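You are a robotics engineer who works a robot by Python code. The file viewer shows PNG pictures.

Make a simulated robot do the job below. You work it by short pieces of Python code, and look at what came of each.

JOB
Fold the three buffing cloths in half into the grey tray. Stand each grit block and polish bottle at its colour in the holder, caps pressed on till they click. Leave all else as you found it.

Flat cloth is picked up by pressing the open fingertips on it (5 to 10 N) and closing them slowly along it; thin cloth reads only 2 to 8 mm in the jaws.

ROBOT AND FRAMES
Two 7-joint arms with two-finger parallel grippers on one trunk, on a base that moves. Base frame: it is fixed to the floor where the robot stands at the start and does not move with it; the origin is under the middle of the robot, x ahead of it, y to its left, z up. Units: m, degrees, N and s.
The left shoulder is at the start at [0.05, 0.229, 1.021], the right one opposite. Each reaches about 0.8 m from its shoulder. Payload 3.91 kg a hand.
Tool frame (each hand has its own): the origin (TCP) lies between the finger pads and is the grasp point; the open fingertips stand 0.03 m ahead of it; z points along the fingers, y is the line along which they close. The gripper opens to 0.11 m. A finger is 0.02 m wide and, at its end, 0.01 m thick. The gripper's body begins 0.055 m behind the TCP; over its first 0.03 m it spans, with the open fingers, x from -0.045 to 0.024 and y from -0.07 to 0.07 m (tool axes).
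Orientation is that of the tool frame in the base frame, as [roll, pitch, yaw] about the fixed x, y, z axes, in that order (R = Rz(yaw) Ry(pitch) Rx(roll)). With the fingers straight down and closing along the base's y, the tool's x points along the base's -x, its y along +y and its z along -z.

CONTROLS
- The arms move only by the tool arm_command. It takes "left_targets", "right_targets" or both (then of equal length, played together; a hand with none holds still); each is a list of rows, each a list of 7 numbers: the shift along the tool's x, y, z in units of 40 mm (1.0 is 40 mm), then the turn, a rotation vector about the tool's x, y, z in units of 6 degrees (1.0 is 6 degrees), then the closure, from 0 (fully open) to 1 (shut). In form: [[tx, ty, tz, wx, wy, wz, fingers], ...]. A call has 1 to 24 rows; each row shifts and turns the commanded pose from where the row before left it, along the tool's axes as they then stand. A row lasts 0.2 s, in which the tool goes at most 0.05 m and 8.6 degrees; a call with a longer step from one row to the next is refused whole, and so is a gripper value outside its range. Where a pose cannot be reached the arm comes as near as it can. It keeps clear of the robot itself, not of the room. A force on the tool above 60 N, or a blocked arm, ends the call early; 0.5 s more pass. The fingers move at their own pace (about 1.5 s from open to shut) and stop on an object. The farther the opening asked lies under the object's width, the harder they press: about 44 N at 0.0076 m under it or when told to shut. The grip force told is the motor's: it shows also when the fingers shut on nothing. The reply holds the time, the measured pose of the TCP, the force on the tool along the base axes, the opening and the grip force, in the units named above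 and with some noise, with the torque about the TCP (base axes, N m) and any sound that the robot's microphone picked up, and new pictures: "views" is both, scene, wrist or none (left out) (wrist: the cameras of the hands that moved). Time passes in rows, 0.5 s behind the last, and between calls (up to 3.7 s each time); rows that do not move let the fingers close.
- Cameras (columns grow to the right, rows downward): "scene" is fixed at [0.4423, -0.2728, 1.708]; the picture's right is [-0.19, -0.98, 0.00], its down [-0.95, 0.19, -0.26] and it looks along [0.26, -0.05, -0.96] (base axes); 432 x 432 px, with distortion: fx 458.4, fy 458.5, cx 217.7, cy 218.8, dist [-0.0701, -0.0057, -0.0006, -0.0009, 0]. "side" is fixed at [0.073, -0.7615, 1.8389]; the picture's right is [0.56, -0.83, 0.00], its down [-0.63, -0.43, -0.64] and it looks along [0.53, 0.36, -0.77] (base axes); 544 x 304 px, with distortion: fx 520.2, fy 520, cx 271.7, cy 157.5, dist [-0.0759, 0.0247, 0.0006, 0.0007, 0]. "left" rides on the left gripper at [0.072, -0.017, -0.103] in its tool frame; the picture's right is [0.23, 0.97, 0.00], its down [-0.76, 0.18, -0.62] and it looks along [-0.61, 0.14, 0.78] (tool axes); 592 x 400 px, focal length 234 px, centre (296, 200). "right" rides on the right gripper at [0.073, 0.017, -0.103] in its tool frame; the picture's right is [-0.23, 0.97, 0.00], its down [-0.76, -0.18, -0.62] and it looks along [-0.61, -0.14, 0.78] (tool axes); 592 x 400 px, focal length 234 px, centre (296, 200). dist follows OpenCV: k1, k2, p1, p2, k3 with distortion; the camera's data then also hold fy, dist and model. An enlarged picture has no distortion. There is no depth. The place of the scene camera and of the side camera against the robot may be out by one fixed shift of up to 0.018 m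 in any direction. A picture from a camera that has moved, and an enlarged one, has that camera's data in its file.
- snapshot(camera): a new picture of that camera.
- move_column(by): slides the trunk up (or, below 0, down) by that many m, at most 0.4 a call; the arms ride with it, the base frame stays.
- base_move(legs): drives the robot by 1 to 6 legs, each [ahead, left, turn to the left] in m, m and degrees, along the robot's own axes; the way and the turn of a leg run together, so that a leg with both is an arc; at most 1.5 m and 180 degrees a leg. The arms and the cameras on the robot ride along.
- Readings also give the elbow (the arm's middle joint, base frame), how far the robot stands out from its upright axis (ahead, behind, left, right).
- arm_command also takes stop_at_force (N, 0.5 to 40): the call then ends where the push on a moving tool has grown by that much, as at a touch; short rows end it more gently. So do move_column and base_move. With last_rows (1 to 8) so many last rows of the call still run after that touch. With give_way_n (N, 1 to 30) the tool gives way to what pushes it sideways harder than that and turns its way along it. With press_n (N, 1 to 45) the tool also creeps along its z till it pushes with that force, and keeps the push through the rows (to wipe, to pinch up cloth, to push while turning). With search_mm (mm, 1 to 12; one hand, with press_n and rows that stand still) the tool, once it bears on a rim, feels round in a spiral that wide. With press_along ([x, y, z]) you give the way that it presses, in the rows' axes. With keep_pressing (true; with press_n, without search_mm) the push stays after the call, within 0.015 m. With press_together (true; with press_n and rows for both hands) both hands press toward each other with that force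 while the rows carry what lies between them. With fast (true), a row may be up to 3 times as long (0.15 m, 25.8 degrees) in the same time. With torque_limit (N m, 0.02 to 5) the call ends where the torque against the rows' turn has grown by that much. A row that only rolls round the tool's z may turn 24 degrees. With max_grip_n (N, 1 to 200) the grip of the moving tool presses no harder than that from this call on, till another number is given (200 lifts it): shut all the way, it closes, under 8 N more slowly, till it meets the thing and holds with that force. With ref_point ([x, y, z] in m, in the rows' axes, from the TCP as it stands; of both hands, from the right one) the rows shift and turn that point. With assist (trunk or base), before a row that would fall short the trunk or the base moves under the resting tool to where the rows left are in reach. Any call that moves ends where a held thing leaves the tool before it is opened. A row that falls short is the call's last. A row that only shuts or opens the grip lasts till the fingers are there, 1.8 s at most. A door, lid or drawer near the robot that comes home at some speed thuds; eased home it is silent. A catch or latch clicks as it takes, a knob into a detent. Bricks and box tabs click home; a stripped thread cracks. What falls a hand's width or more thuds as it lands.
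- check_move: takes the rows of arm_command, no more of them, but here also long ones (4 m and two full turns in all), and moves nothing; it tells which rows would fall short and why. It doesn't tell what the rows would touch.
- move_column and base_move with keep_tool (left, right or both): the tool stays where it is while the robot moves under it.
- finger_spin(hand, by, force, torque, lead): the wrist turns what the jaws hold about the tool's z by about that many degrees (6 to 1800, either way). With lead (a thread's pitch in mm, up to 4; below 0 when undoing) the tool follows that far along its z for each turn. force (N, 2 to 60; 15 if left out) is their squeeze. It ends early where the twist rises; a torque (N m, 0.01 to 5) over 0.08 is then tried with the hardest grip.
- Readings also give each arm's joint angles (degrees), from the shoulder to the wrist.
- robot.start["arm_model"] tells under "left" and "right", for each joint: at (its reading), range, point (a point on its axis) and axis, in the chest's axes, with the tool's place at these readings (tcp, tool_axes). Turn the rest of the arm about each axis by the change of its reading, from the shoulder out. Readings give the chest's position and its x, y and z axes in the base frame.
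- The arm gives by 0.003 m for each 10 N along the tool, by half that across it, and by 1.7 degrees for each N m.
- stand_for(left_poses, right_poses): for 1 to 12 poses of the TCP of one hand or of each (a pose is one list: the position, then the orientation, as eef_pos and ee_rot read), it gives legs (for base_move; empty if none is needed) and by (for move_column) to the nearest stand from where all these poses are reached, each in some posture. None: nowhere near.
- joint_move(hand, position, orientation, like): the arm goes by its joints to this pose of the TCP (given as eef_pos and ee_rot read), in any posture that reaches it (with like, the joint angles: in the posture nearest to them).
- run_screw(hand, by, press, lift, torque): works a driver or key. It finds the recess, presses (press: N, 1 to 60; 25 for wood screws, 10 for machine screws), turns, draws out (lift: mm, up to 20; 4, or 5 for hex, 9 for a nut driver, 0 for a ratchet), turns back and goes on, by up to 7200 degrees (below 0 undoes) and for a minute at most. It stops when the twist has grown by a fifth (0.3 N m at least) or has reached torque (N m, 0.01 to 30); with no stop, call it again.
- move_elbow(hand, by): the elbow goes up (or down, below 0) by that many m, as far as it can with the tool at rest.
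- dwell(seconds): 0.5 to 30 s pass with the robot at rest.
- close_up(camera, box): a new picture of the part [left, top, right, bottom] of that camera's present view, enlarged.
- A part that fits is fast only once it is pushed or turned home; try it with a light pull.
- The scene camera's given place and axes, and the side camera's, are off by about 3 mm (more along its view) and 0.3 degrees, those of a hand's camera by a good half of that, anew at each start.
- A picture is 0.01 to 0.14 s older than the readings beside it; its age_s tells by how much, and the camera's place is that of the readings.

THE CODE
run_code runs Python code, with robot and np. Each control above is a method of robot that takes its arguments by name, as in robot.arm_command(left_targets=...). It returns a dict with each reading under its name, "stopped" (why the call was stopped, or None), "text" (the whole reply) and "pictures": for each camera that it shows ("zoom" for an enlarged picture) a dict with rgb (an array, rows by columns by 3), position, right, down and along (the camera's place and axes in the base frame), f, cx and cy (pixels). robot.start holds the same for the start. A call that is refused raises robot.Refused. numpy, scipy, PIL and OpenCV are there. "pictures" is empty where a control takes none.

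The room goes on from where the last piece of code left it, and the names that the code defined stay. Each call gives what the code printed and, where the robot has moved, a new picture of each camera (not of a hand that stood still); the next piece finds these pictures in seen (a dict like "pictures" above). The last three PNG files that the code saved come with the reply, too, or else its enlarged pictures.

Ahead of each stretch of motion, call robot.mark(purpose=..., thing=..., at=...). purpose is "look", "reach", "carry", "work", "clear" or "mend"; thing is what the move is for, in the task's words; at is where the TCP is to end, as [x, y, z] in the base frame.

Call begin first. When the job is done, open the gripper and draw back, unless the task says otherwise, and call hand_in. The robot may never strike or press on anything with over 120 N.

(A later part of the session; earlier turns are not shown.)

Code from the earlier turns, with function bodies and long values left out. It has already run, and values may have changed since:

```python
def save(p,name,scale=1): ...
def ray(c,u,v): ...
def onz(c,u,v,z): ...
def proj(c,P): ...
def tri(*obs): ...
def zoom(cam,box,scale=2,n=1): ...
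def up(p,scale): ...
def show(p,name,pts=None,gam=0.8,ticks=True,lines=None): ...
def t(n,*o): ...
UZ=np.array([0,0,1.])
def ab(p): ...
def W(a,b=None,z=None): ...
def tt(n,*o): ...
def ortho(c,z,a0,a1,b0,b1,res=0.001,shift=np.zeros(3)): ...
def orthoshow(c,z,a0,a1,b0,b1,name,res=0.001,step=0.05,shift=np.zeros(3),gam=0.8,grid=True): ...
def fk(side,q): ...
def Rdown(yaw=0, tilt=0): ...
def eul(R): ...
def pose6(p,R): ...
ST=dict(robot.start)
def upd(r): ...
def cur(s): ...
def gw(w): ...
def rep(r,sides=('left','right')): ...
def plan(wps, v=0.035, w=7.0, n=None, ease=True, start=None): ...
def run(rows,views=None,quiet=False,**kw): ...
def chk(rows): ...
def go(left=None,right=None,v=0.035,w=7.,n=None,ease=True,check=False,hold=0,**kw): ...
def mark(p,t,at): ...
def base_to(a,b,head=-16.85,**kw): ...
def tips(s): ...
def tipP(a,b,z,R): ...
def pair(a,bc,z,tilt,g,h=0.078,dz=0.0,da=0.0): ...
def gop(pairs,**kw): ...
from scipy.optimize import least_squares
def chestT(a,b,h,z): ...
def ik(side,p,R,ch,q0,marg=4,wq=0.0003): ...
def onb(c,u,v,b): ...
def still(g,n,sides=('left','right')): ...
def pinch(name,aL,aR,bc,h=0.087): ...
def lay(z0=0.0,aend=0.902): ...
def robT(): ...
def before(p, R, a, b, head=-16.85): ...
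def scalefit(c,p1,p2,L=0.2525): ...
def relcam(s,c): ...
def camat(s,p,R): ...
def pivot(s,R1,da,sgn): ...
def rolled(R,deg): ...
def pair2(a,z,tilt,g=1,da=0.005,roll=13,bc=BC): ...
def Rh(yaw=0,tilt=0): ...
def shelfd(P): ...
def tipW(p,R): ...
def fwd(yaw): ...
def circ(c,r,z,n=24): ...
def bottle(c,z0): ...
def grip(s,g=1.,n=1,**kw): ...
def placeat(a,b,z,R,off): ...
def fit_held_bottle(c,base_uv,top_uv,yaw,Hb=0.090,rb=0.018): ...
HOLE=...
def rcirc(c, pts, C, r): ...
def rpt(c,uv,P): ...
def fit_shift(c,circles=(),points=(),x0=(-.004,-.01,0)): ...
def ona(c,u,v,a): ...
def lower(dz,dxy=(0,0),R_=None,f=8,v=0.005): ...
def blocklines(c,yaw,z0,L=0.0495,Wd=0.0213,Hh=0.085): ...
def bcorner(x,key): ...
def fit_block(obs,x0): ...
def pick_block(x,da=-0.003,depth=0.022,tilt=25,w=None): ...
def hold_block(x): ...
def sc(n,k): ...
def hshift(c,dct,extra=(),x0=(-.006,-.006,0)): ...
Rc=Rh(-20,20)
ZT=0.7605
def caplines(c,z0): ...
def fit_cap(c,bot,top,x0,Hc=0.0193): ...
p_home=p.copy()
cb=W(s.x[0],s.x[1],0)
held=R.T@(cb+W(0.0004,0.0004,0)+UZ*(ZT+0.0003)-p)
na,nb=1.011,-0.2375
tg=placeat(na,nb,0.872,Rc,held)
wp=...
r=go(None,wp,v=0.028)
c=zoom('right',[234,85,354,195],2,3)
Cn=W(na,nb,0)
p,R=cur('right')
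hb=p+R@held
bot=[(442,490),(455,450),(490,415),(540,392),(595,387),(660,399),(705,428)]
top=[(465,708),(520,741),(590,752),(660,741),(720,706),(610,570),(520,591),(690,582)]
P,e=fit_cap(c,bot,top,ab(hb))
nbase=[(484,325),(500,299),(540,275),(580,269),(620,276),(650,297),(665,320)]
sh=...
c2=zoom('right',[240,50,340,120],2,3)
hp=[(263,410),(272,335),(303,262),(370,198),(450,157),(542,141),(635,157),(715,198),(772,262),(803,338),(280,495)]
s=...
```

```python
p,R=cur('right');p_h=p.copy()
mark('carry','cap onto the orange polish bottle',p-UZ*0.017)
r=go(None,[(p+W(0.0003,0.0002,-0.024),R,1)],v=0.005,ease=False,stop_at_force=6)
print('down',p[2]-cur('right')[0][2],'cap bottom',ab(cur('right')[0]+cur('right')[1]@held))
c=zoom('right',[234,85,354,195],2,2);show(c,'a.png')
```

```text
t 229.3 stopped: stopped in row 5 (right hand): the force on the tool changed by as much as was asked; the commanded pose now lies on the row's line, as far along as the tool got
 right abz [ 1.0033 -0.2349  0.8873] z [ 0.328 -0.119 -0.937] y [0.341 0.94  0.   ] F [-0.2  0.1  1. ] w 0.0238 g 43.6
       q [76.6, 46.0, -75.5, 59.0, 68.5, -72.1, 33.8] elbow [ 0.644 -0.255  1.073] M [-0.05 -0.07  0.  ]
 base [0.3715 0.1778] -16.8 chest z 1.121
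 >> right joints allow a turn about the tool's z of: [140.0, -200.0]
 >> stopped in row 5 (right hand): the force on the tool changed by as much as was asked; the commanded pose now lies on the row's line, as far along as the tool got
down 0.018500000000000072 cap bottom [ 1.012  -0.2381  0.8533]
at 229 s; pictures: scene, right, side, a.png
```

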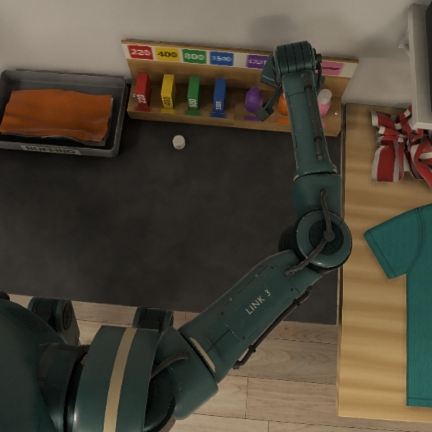

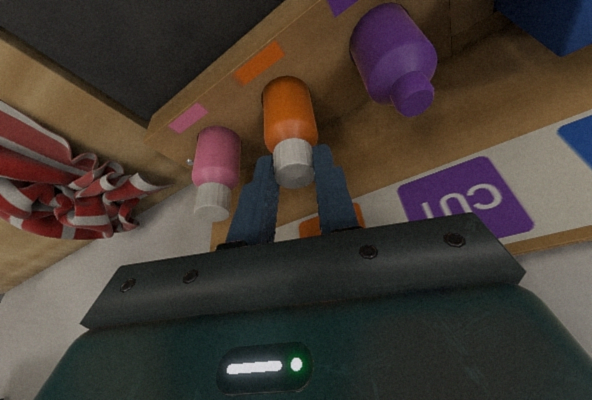

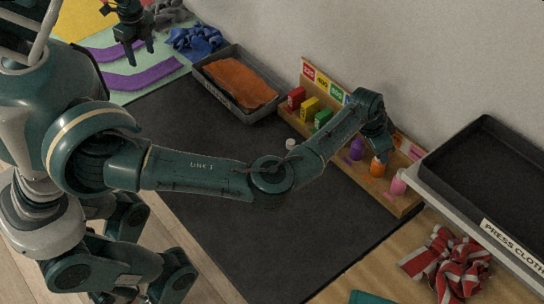

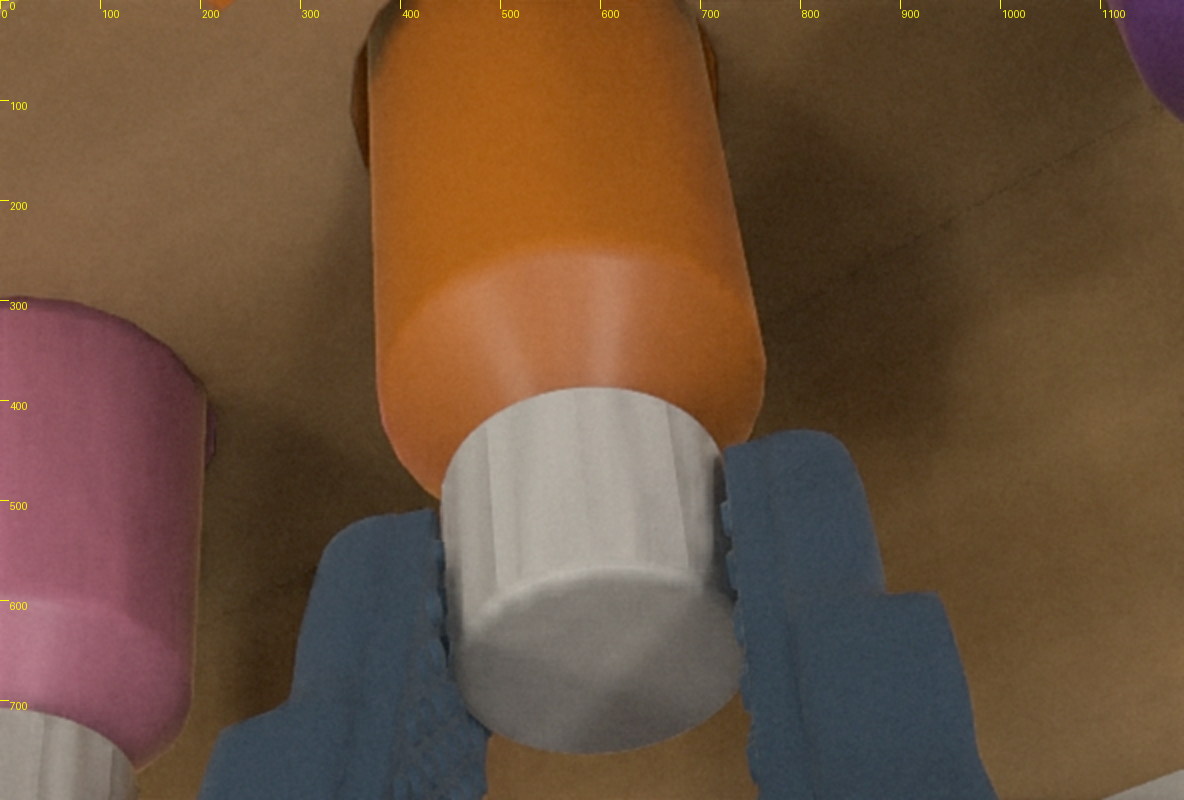

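```python
def press_cap(name):
    global p_home
    p,R=cur('right')
    mark('work',f'press the cap on the {name} polish bottle',p-UZ*0.0015)
    r=run(still(1,8,('right',)),press_n=30,press_along=[float(x) for x in R.T@np.array([0,0,-1.])])
    p_home,R=cur('right');print('sank',p[2]-p_home[2])
    c0=zoom('right',[200,60,380,190],2,2);show(c0,'a.png')
    if 'snap' in r['text'] or 'click' in r['text']:
        F=ST['right_force'][2]
        mark('work',f'check the {name} bottle cap with a light pull',p_home+UZ*0.006)
        r=go(None,[(p_home+UZ*(F*0.00068+0.006),R,1)],n=4,hold=2)
        print(ST.get('right_mean force'),ab(cur('right')[0]-p_home))
        c1=zoom('right',[200,60,380,190],2,2);show(c1,'b.png')
press_cap('orange')
```

```text
t 231.0 stopped: None
 right abz [ 1.0029 -0.2351  0.8857] z [ 0.342 -0.118 -0.932] y [0.342 0.94  0.007] F [-1.1 -1.9 30.1] w 0.0238 g 43.9
       q [75.8, 46.0, -75.0, 58.8, 68.0, -71.0, 33.8] elbow [ 0.643 -0.256  1.07 ] M [-0.24 -0.03  0.  ]
 base [0.3715 0.1777] -16.8 chest z 1.1211
 >> right joints allow a turn about the tool's z of: [140.0, -200.0]
 >> heard: snap
sank 0.0015999999999999348
t 232.3 stopped: None
 right abz [ 1.0031 -0.2354  0.892 ] z [ 0.323 -0.112 -0.94 ] y [0.344 0.939 0.007] F [-0.2  0.1 -1.4] w 0.0238 g 43.9
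       q [76.6, 45.9, -74.3, 58.8, 68.5, -73.1, 33.4] elbow [ 0.644 -0.255  1.073] M [-0.03 -0.05  0.  ]
 base [0.3715 0.1778] -16.8 chest z 1.1208
 >> right joints allow a turn about the tool's z of: [140.0, -200.0]
[-0.48, 0.34, -1.16] [ 0.0002 -0.0004  0.0063]
at 232 s; pictures: scene, right, side, a.png, b.png
```

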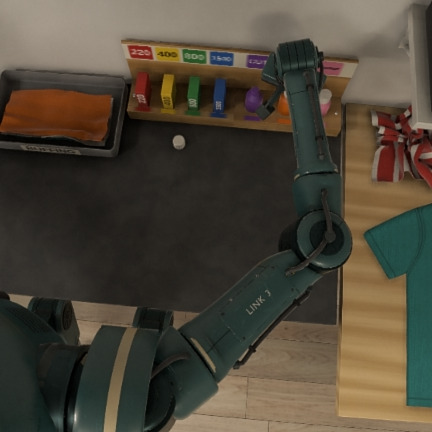

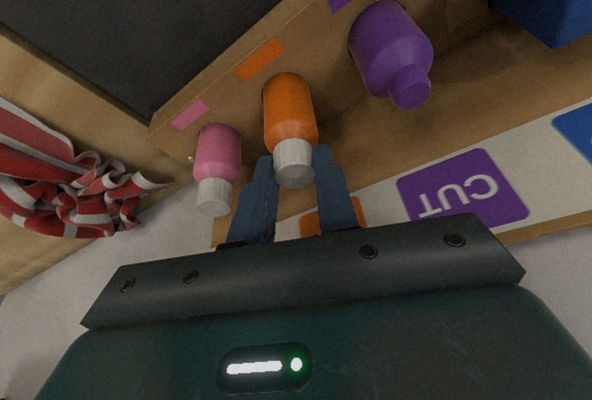

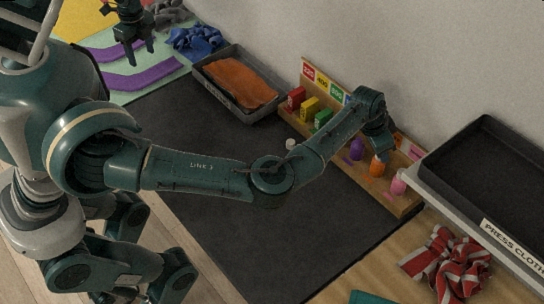

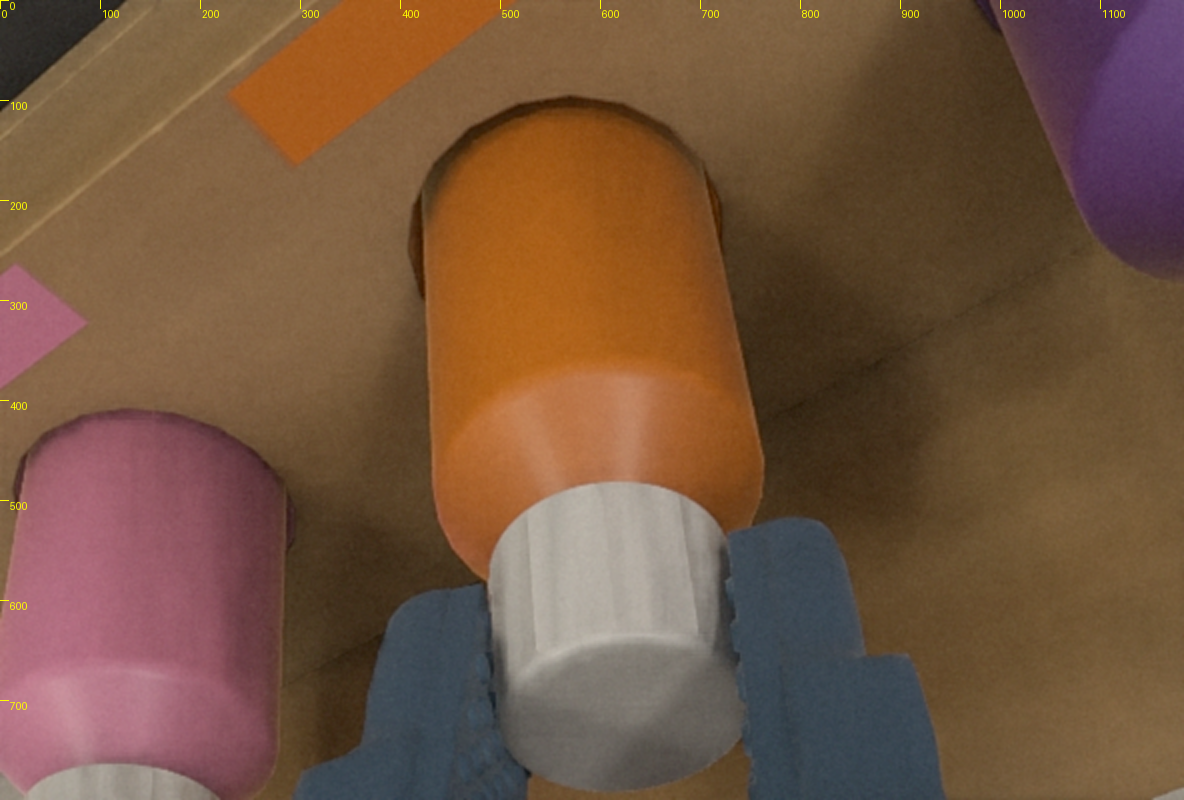

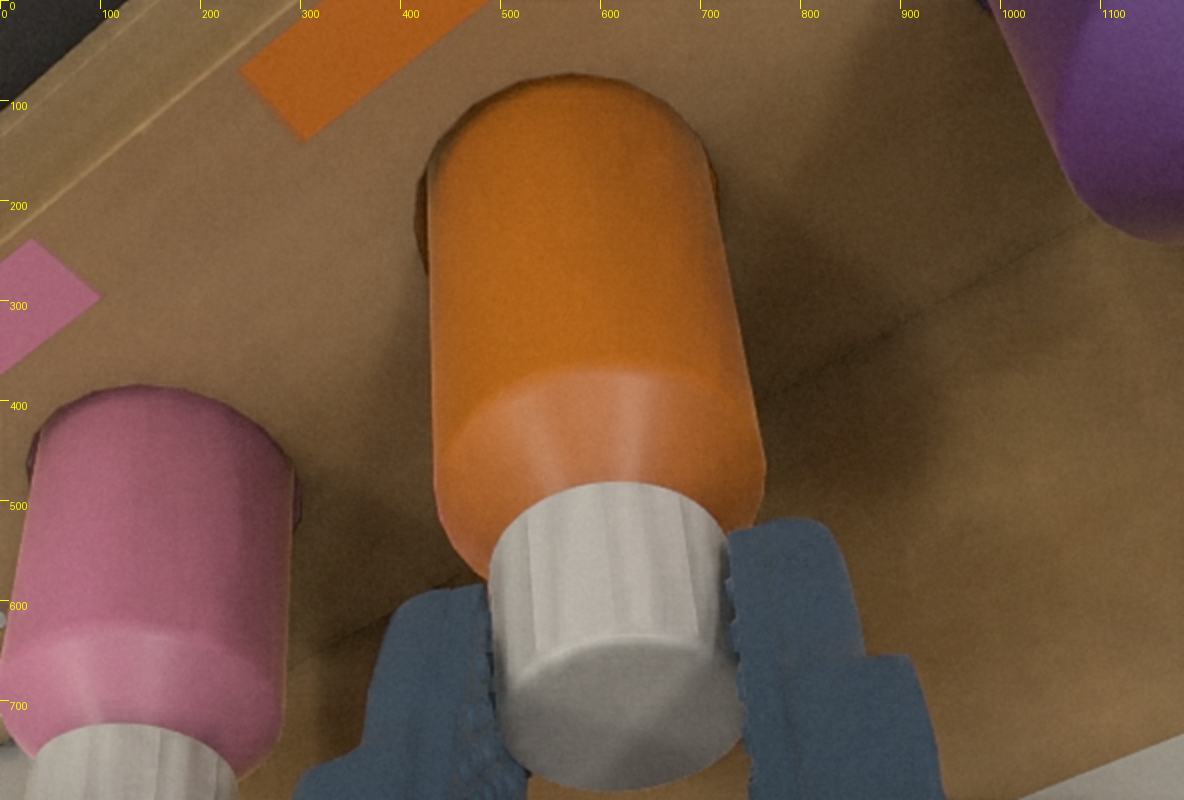

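```python
p,R=cur('right')
mark('carry','orange polish bottle back on the floor of its hole',p_home)
r=go(None,[(p-UZ*0.007,R,1)],n=2,hold=1)
p,R=cur('right')
assert abs(p[2]-p_home[2])<0.0015 and abs(ST['right_force'][2])<6
g=gw(0.04)
mark('clear','capped orange polish bottle',p-0.03*R[:,2])
grip('right',g,1,quiet=True)
print(ST['right_width'])
cb=W(0.9195,-0.0105,0)
gp=cb+0.002*fwd(-20)+UZ*(ZT+0.0065)
pre=tipW(gp-0.045*Rc[:,2],Rc)
mark('reach','cap for the purple polish bottle',pre)
wp=[(p-0.03*R[:,2],Rc,g),(W(0.945,-0.17,0.92),Rc,g),(W(0.90,-0.04,0.878),Rc,g),(pre,Rc,g)]
print(ab(pre))
r=go(None,wp,v=0.032)
cur_=robot.snapshot(camera='right')['pictures']['right']
u,v=proj(cur_,[cb+UZ*(ZT+0.01)])[0];print(u,v)
c=zoom('right',[int(u-60),int(max(0,v-45)),int(u+60),int(max(0,v-45)+90)],2,2);show(c,'a.png',lines=caplines(cb,ZT))
```

```text
t 233.0 stopped: None
 right abz [ 1.003  -0.2355  0.8861] z [ 0.325 -0.112 -0.939] y [0.344 0.939 0.007] F [-0.7  0.3  1. ] w 0.0238 g 44.1
       q [76.0, 45.8, -74.3, 58.5, 68.3, -72.4, 33.4] elbow [ 0.644 -0.255  1.071] M [-0.03 -0.07  0.01]
 base [0.3715 0.1778] -16.8 chest z 1.1209
 >> right joints allow a turn about the tool's z of: [140.0, -200.0]
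0.0398
[ 0.8973 -0.0024  0.8375]
t 236.2 stopped: None
 right abz [ 0.8974 -0.0022  0.8374] z [ 0.322 -0.121 -0.939] y [ 0.344  0.939 -0.003] F [-0.3  0.4 -0.3] w 0.0398 g 0.1
       q [69.8, 38.1, -81.8, 96.5, 54.0, -83.6, 79.5] elbow [ 0.661 -0.222  1.035] M [-0.06 -0.06 -0.01]
 base [0.3715 0.1777] -16.8 chest z 1.1209
 >> right joints allow a turn about the tool's z of: [150.0, -260.0]
295.2853976350205 133.75093242902608
at 236 s; pictures: scene, right, side, a.png
```

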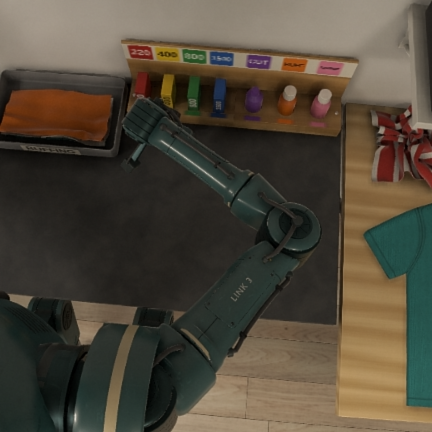

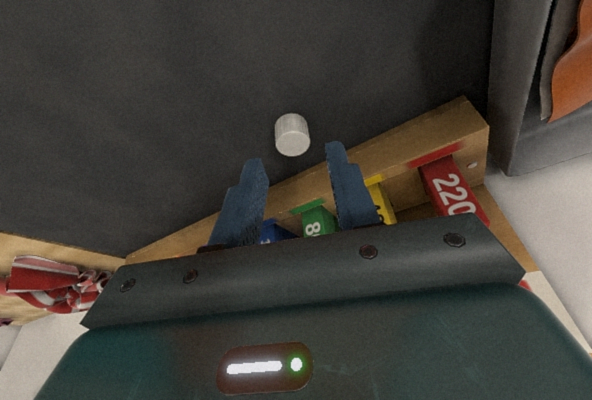

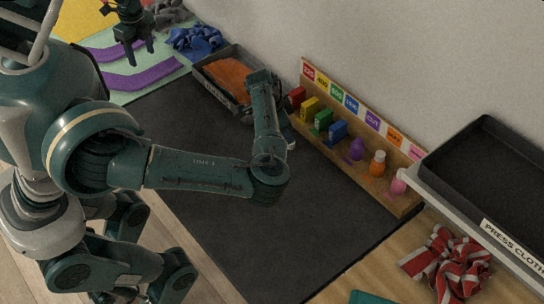

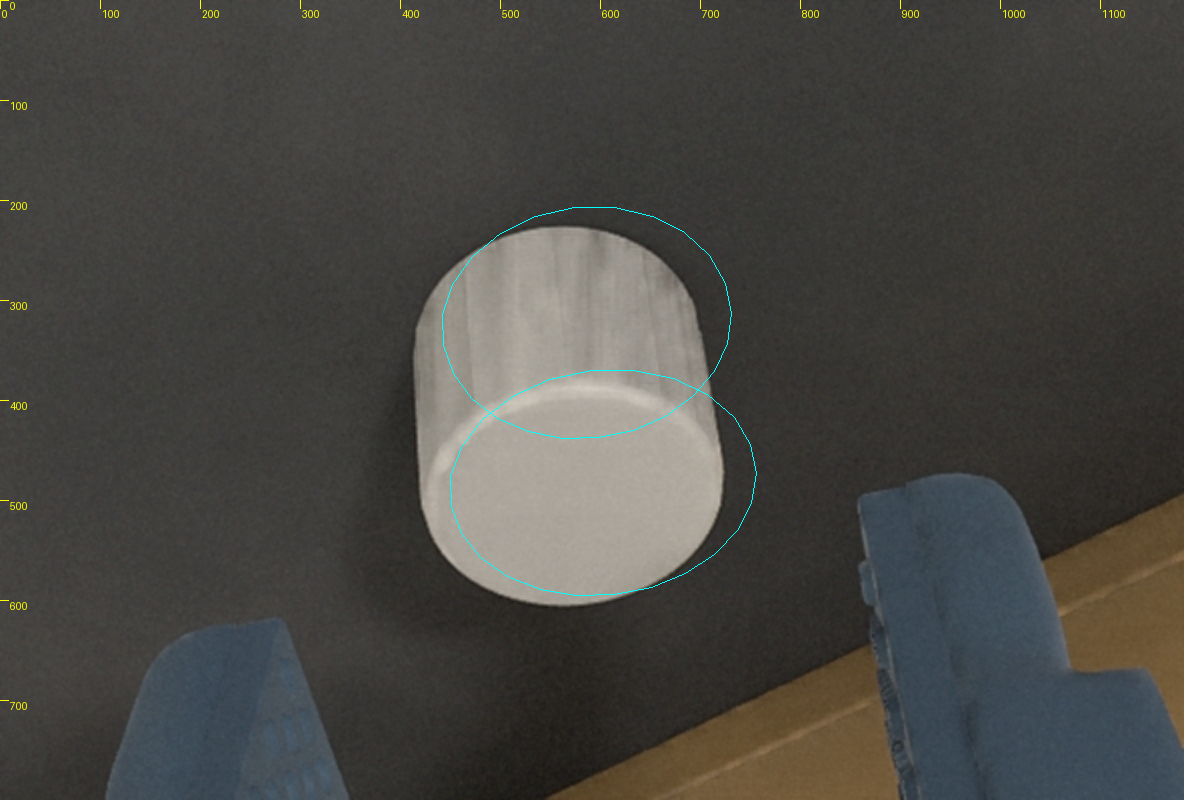

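```python
bot=[(417,326),(440,281),(485,245),(560,225),(625,237),(675,272)]
top=[(425,516),(450,561),(505,595),(565,606),(635,593),(695,551),(722,491),(585,388),(485,418)]
P,e=fit_cap(c,bot,top,np.array([0.92,-0.012,ZT]));print(P,e)
s=least_squares(lambda X:np.array(rcirc(c,bot,np.array([X[0],X[1],ZT]),.0129)+rcirc(c,top,np.array([X[0],X[1],ZT+0.0193]),.0126)),[0.92,-0.012]);print(s.x,np.abs(s.fun).max())
cb=W(s.x[0]+0.0004,s.x[1]+0.0004,0)
gp=cb+0.002*fwd(-20)+UZ*(ZT+0.0065)
tg=tipW(gp,Rc)
mark('reach','cap for the purple polish bottle',tg)
r=go(None,[(tg,Rc,g)],v=0.016)
c=zoom('right',[234,115,354,205],2,2);show(c,'a.png',lines=caplines(cb,ZT))
```

```text
[ 0.9189 -0.0132  0.7616] 0.0003919116755741244
[ 0.9198 -0.0137] 0.000369264814742299
t 237.5 stopped: None
 right abz [ 0.9122 -0.0103  0.7958] z [ 0.321 -0.119 -0.94 ] y [ 0.341  0.94  -0.003] F [-0.2  0.7  0.1] w 0.0398 g 0.0
       q [66.2, 36.5, -82.8, 89.8, 51.3, -77.8, 76.7] elbow [ 0.66  -0.215  1.018] M [-0.09 -0.03 -0.02]
 base [0.3715 0.1778] -16.8 chest z 1.1209
 >> right joints allow a turn about the tool's z of: [150.0, -260.0]
at 237 s; pictures: scene, right, side, a.png
```

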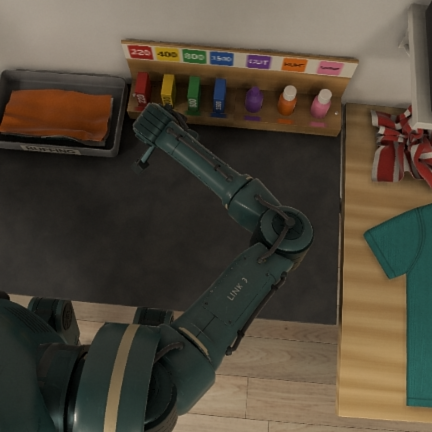

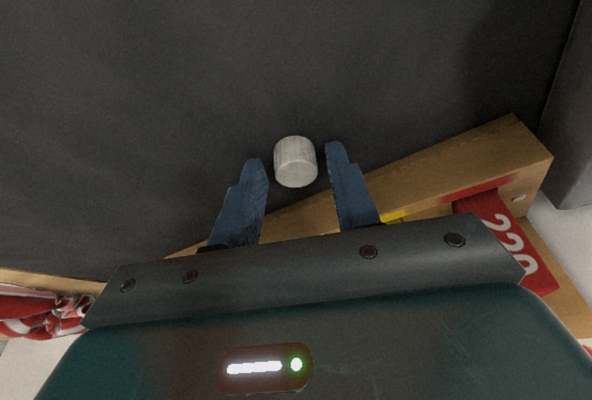

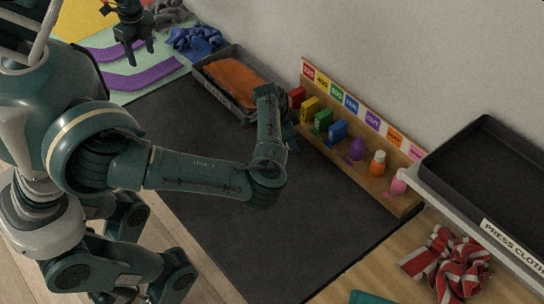

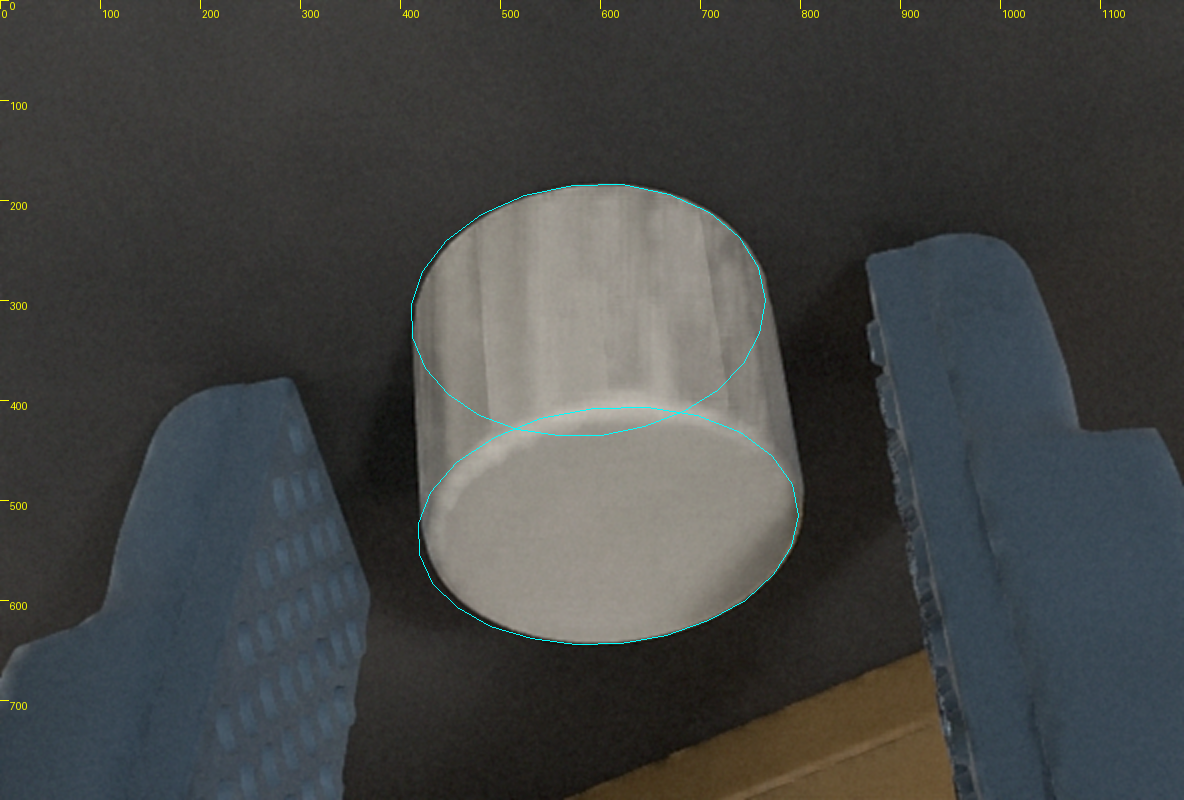

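```python
p,R=cur('right')
held=R.T@(cb+UZ*(ZT+0.0005)-p);held[1]=0;print(held)
r=grip('right',1,1,max_grip_n=200,quiet=True);print(ST['right_width'],ST['right_grasp_force'],r['stopped'])
na,nb=1.0097,-0.1665
tg=placeat(na,nb,0.872,Rc,held)
mark('carry','cap onto the purple polish bottle',tg)
assert 0.022<ST['right_width']<0.027
wp=[(placeat(0.921,-0.018,0.80,Rc,held),Rc,1),(placeat(0.94,-0.075,0.872,Rc,held),Rc,1),(placeat(0.992,-0.152,0.886,Rc,held),Rc,1),(tg,Rc,1)]
r=go(None,wp,v=0.028)
c=zoom('right',[234,85,354,195],2,3);
Cn=W(na,nb,0)
p,R=cur('right');hb=p+R@held
show(c,'b.png');print(ab(hb))
c2=zoom('right',[240,50,340,120],2,3);show(c2,'a.png')
```

```text
[0.0038 0.     0.0356]
0.0238 44.4 None
t 240.9 stopped: None
 right abz [ 1.0019 -0.1642  0.9056] z [ 0.32  -0.11  -0.941] y [0.342 0.94  0.007] F [-0.5  0.4  0.1] w 0.0238 g 43.7
       q [78.3, 42.5, -75.9, 66.5, 66.3, -77.4, 44.2] elbow [ 0.657 -0.242  1.077] M [-0.04 -0.05  0.  ]
 base [0.3715 0.1778] -16.8 chest z 1.1206
 >> right joints allow a turn about the tool's z of: [130.0, -220.0]
[ 1.0099 -0.1669  0.8708]
at 241 s; pictures: scene, right, side, b.png, a.png
```

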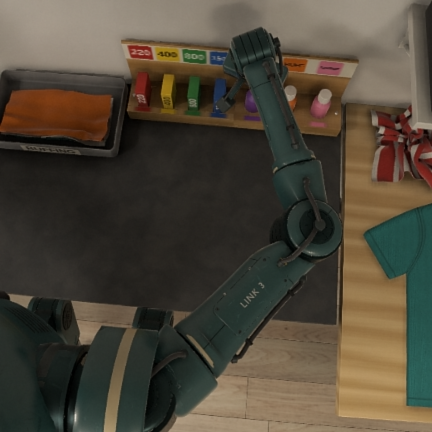

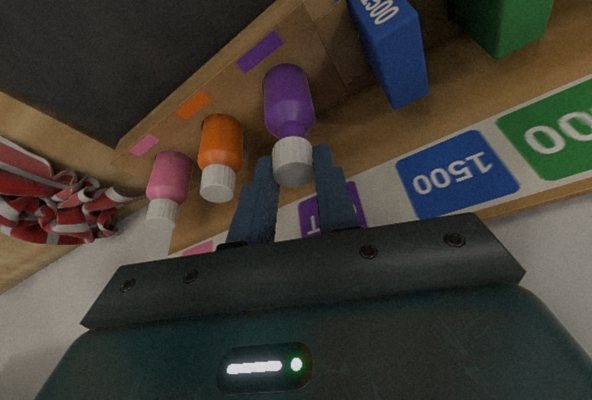

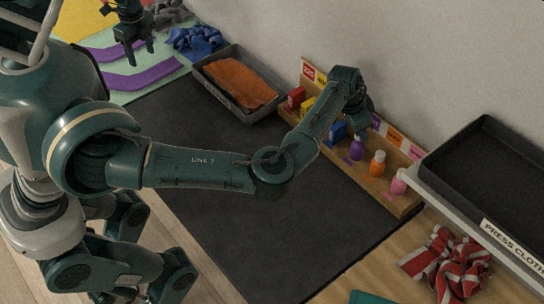

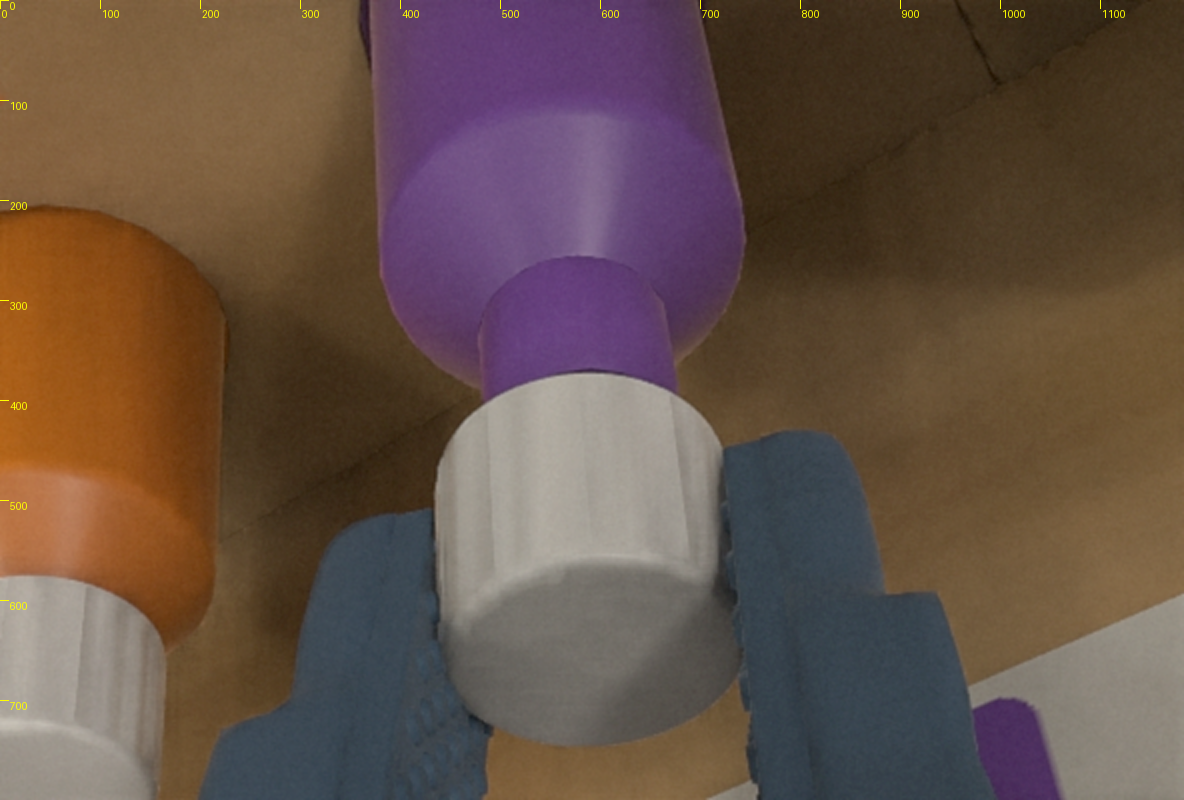

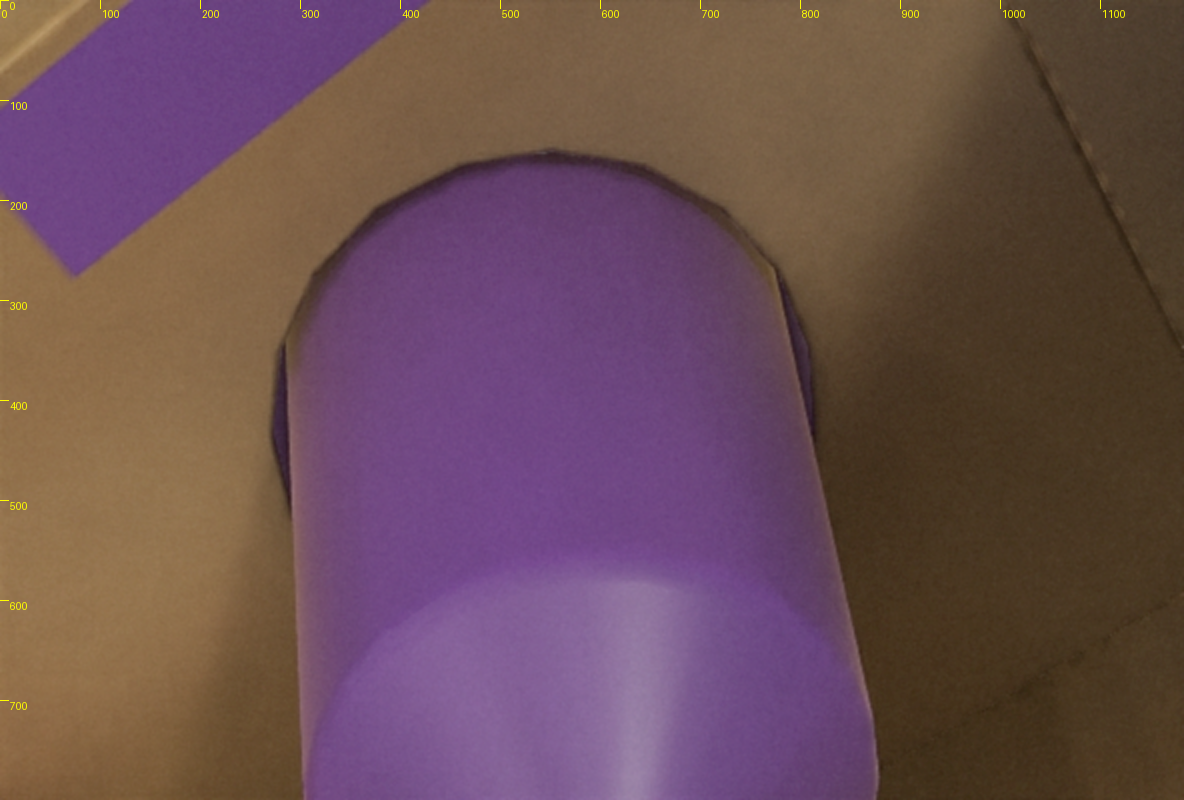

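```python
nbase=[(481,314),(498,286),(540,261),(580,255),(620,262),(650,283),(664,306)]
s=least_squares(lambda X:np.array(rcirc(c,nbase,np.array([X[0],X[1],0.852]),X[2])),[1.01,-0.167,.009]);print('nbase',s.x,np.abs(s.fun).max());nk=s.x[:2]
bot=[(437,480),(452,438),(488,401),(540,378),(592,373),(660,386),(705,416)]
top=[(460,700),(515,734),(585,746),(655,735),(718,699),(607,559),(517,580),(690,572)]
s=least_squares(lambda X:np.array(rcirc(c,bot,np.array([X[0],X[1],ab(hb)[2]]),.0129)+rcirc(c,top,np.array([X[0],X[1],ab(hb)[2]+0.0193]),.0126)),[1.01,-0.167]);print('cap',s.x,np.abs(s.fun).max())
d=nk-s.x;print(d)
assert np.abs(d).max()<0.002
p,R=cur('right')
mark('carry','cap onto the purple polish bottle',p-UZ*0.017)
r=go(None,[(p+W(d[0]-0.0004,d[1],-0.024),R,1)],v=0.005,ease=False,stop_at_force=6)
print('down',p[2]-cur('right')[0][2],'cap bottom',ab(cur('right')[0]+cur('right')[1]@held))
c=zoom('right',[234,85,354,195],2,2);show(c,'a.png')
```

```text
nbase [ 1.0093 -0.1667  0.009 ] 6.537398454084e-05
cap [ 1.0099 -0.1678] 0.0005456057291075497
[-0.0006  0.0011]
t 242.3 stopped: stopped in row 4 (right hand): the force on the tool changed by as much as was asked; the commanded pose now lies on the row's line, as far along as the tool got
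 right abz [ 1.0016 -0.1635  0.8972] z [ 0.322 -0.111 -0.94 ] y [0.344 0.939 0.007] F [-0.4 -0.   2.4] w 0.0238 g 43.7
       q [77.3, 42.3, -75.7, 66.4, 65.7, -76.6, 44.4] elbow [ 0.657 -0.241  1.072] M [-0.09 -0.11 -0.01]
 base [0.3715 0.1778] -16.8 chest z 1.1205
 >> right joints allow a turn about the tool's z of: [130.0, -220.0]
 >> stopped in row 4 (right hand): the force on the tool changed by as much as was asked; the commanded pose now lies on the row's line, as far along as the tool got
down 0.008399999999999963 cap bottom [ 1.0097 -0.1662  0.8624]
at 242 s; pictures: scene, right, side, a.png
```

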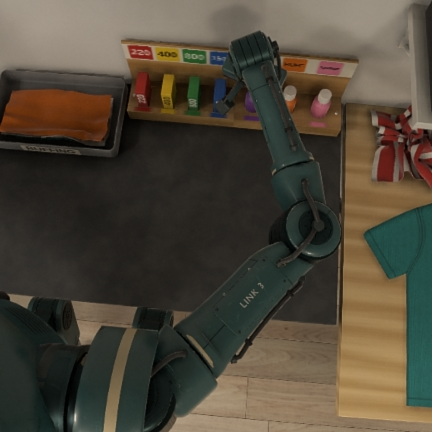

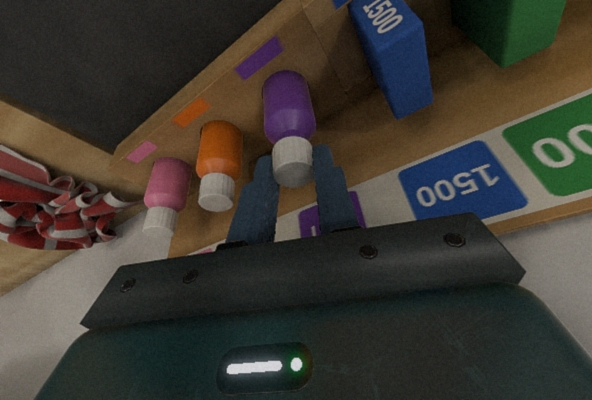

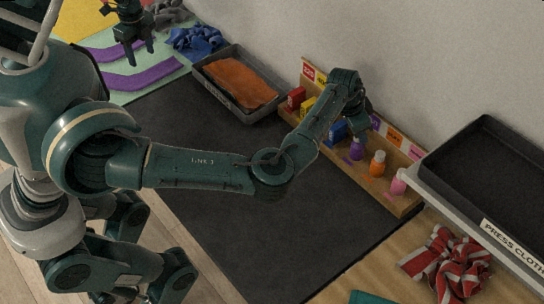

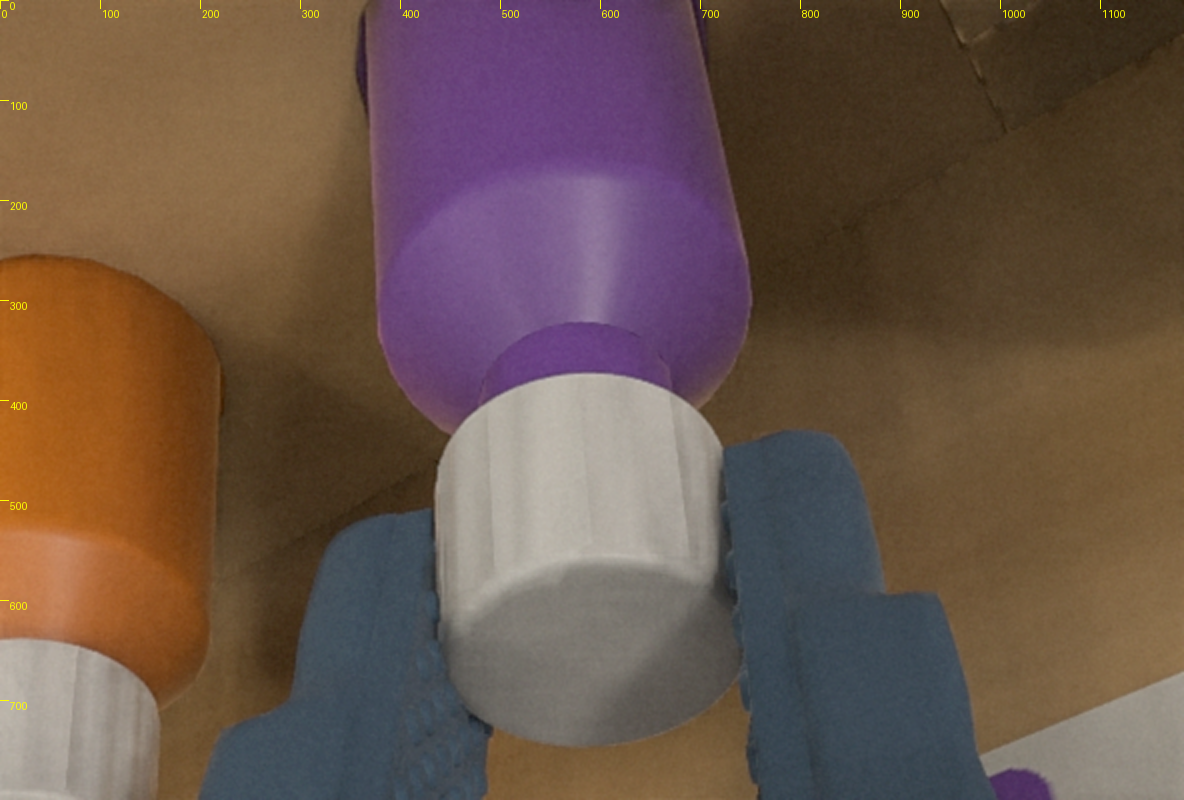

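```python
cs=zoom('side',[335,120,395,165],2,4);show(cs,'a.png',gam=0.6)
c3=zoom('right',[200,60,380,190],2,3);show(c3,'b.png',gam=0.7)
```

```text
at 242 s; pictures: a.png, b.png
```

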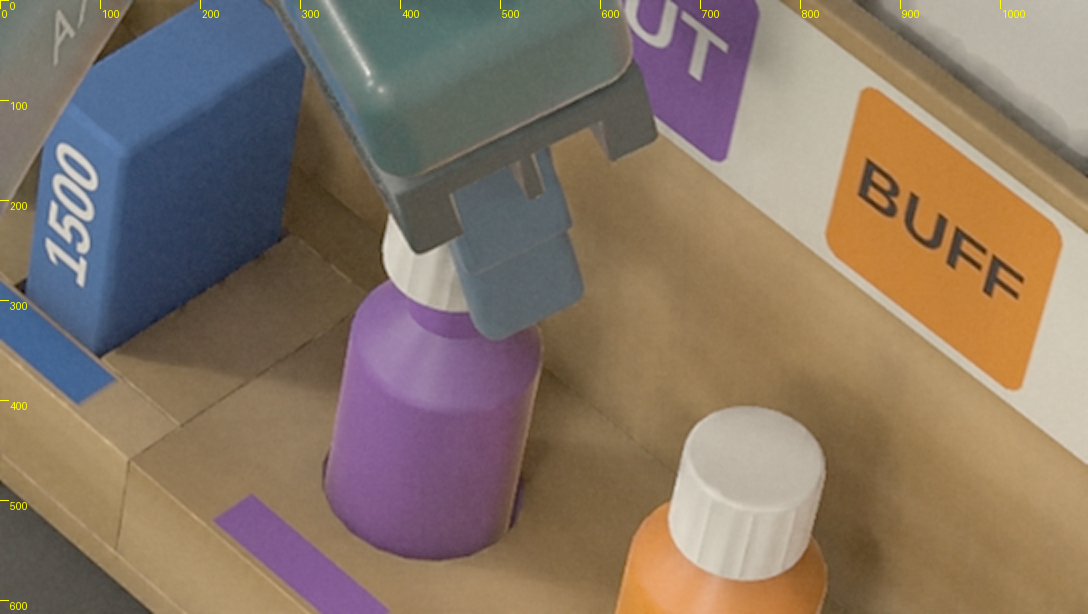

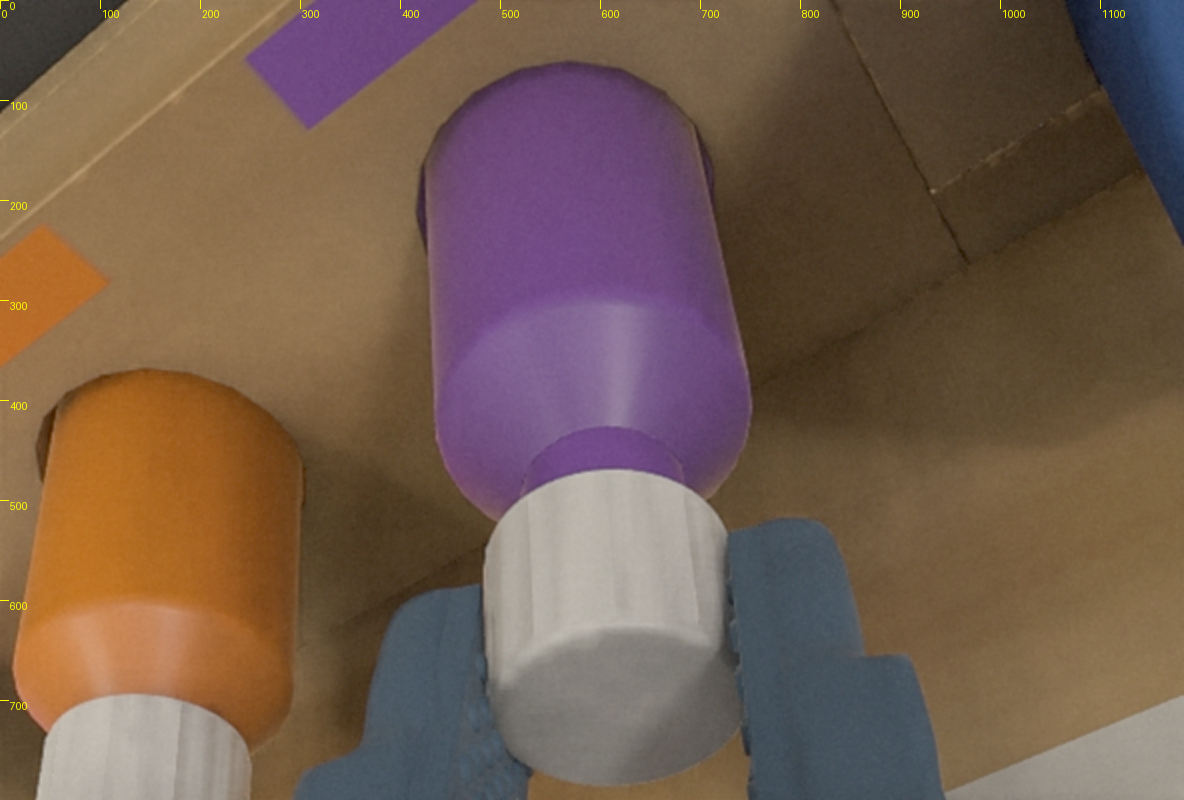

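```python
def axis_fit(c,pts,z,r,x0):
    s=least_squares(lambda X:np.array(rcirc(c,pts,np.array([X[0],X[1],z]),r)),x0);return s.x,np.abs(s.fun).max()
capS=[(383,250),(390,277),(410,298),(440,310),(462,312)]
neckS=[(407,308),(417,326),(440,337),(465,338)]
shS=[(349,335),(356,370),(385,398),(440,411),(490,403),(528,380),(543,345),(362,300),(380,283)]
for zc in (0.861,0.863):
    print('cap',zc,axis_fit(cs,capS,zc,.0129,[1.017,-0.16]))
for zn in (0.847,0.849):print('neck',zn,axis_fit(cs,neckS,zn,.009,[1.017,-0.16]))
for zs in (0.835,0.837,0.839):print('sh',zs,axis_fit(cs,shS,zs,.018,[1.017,-0.16]))
print(ab(np.array(cs['right'])))
capH=[(485,555),(503,513),(550,479),(610,469),(675,481),(715,512)]
neckH=[(524,484),(540,453),(575,431),(610,426),(650,436),(678,460)]
shH=[(436,425),(448,470),(480,507),(715,490),(742,450),(751,405),(470,335),(530,300),(610,291),(690,308)]
for zc in (0.8624,):print('capH',zc,axis_fit(c3,capH,zc,.0129,[1.01,-0.167]))
for zn in (0.848,0.85,0.852):print('neckH',zn,axis_fit(c3,neckH,zn,.009,[1.01,-0.167]))
for zs in (0.836,0.838,0.84):print('shH',zs,axis_fit(c3,shH,zs,.018,[1.01,-0.167]))
```

```text
cap 0.861 (array([ 1.0171, -0.159 ]), np.float64(0.00011472511371126391))
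cap 0.863 (array([ 1.0156, -0.1601]), np.float64(0.0001113879256870974))
neck 0.847 (array([ 1.0197, -0.1588]), np.float64(0.0002426059537999018))
neck 0.849 (array([ 1.0183, -0.1599]), np.float64(0.00024525046910368366))
sh 0.835 (array([ 1.0203, -0.1578]), np.float64(0.0009220115732534659))
sh 0.837 (array([ 1.0188, -0.1589]), np.float64(0.000887713723320499))
sh 0.839 (array([ 1.0174, -0.16  ]), np.float64(0.0009071615630693898))
[ 0.7775 -0.6289  0.    ]
capH 0.8624 (array([ 1.0095, -0.1669]), np.float64(0.00019551491406798183))
neckH 0.848 (array([ 1.0128, -0.1681]), np.float64(8.77404641032968e-05))
neckH 0.85 (array([ 1.0113, -0.1672]), np.float64(9.547141197178456e-05))
neckH 0.852 (array([ 1.0098, -0.1664]), np.float64(0.0001588328820458819))
shH 0.836 (array([ 1.0135, -0.1688]), np.float64(0.0009919174276139808))
shH 0.838 (array([ 1.012, -0.168]), np.float64(0.0006311749556096036))
shH 0.84 (array([ 1.0106, -0.1673]), np.float64(0.0004094955512397441))
at 242 s; pictures: none, as the robot has not moved
```

```python
p,R=cur('right')
d=W(0.002,-0.0004,0)
mark('carry','cap onto the purple polish bottle',p+d-UZ*0.009)
r=go(None,[(p+d*0.3+UZ*0.003,R,1),(p+d+UZ*0.0025,R,1),(p+d-UZ*0.015,R,1)],v=0.004,ease=False,stop_at_force=6)
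print('down',p[2]-cur('right')[0][2],'cap bottom',ab(cur('right')[0]+cur('right')[1]@held))
c=zoom('right',[234,85,354,195],2,2);show(c,'a.png')
```

```text
t 244.3 stopped: stopped in row 6 (right hand): the force on the tool changed by as much as was asked; the commanded pose now lies on the row's line, as far along as the tool got
 right abz [ 1.0038 -0.1639  0.8865] z [ 0.322 -0.111 -0.94 ] y [0.342 0.94  0.007] F [-0.6  0.1  2.6] w 0.0238 g 43.6
       q [76.2, 41.8, -75.6, 65.2, 65.2, -75.4, 44.0] elbow [ 0.657 -0.239  1.067] M [-0.06 -0.07  0.  ]
 base [0.3715 0.1778] -16.8 chest z 1.1205
 >> right joints allow a turn about the tool's z of: [130.0, -220.0]
 >> stopped in row 6 (right hand): the force on the tool changed by as much as was asked; the commanded pose now lies on the row's line, as far along as the tool got
down 0.010700000000000043 cap bottom [ 1.0119 -0.1666  0.8517]
at 244 s; pictures: scene, right, side, a.png
```

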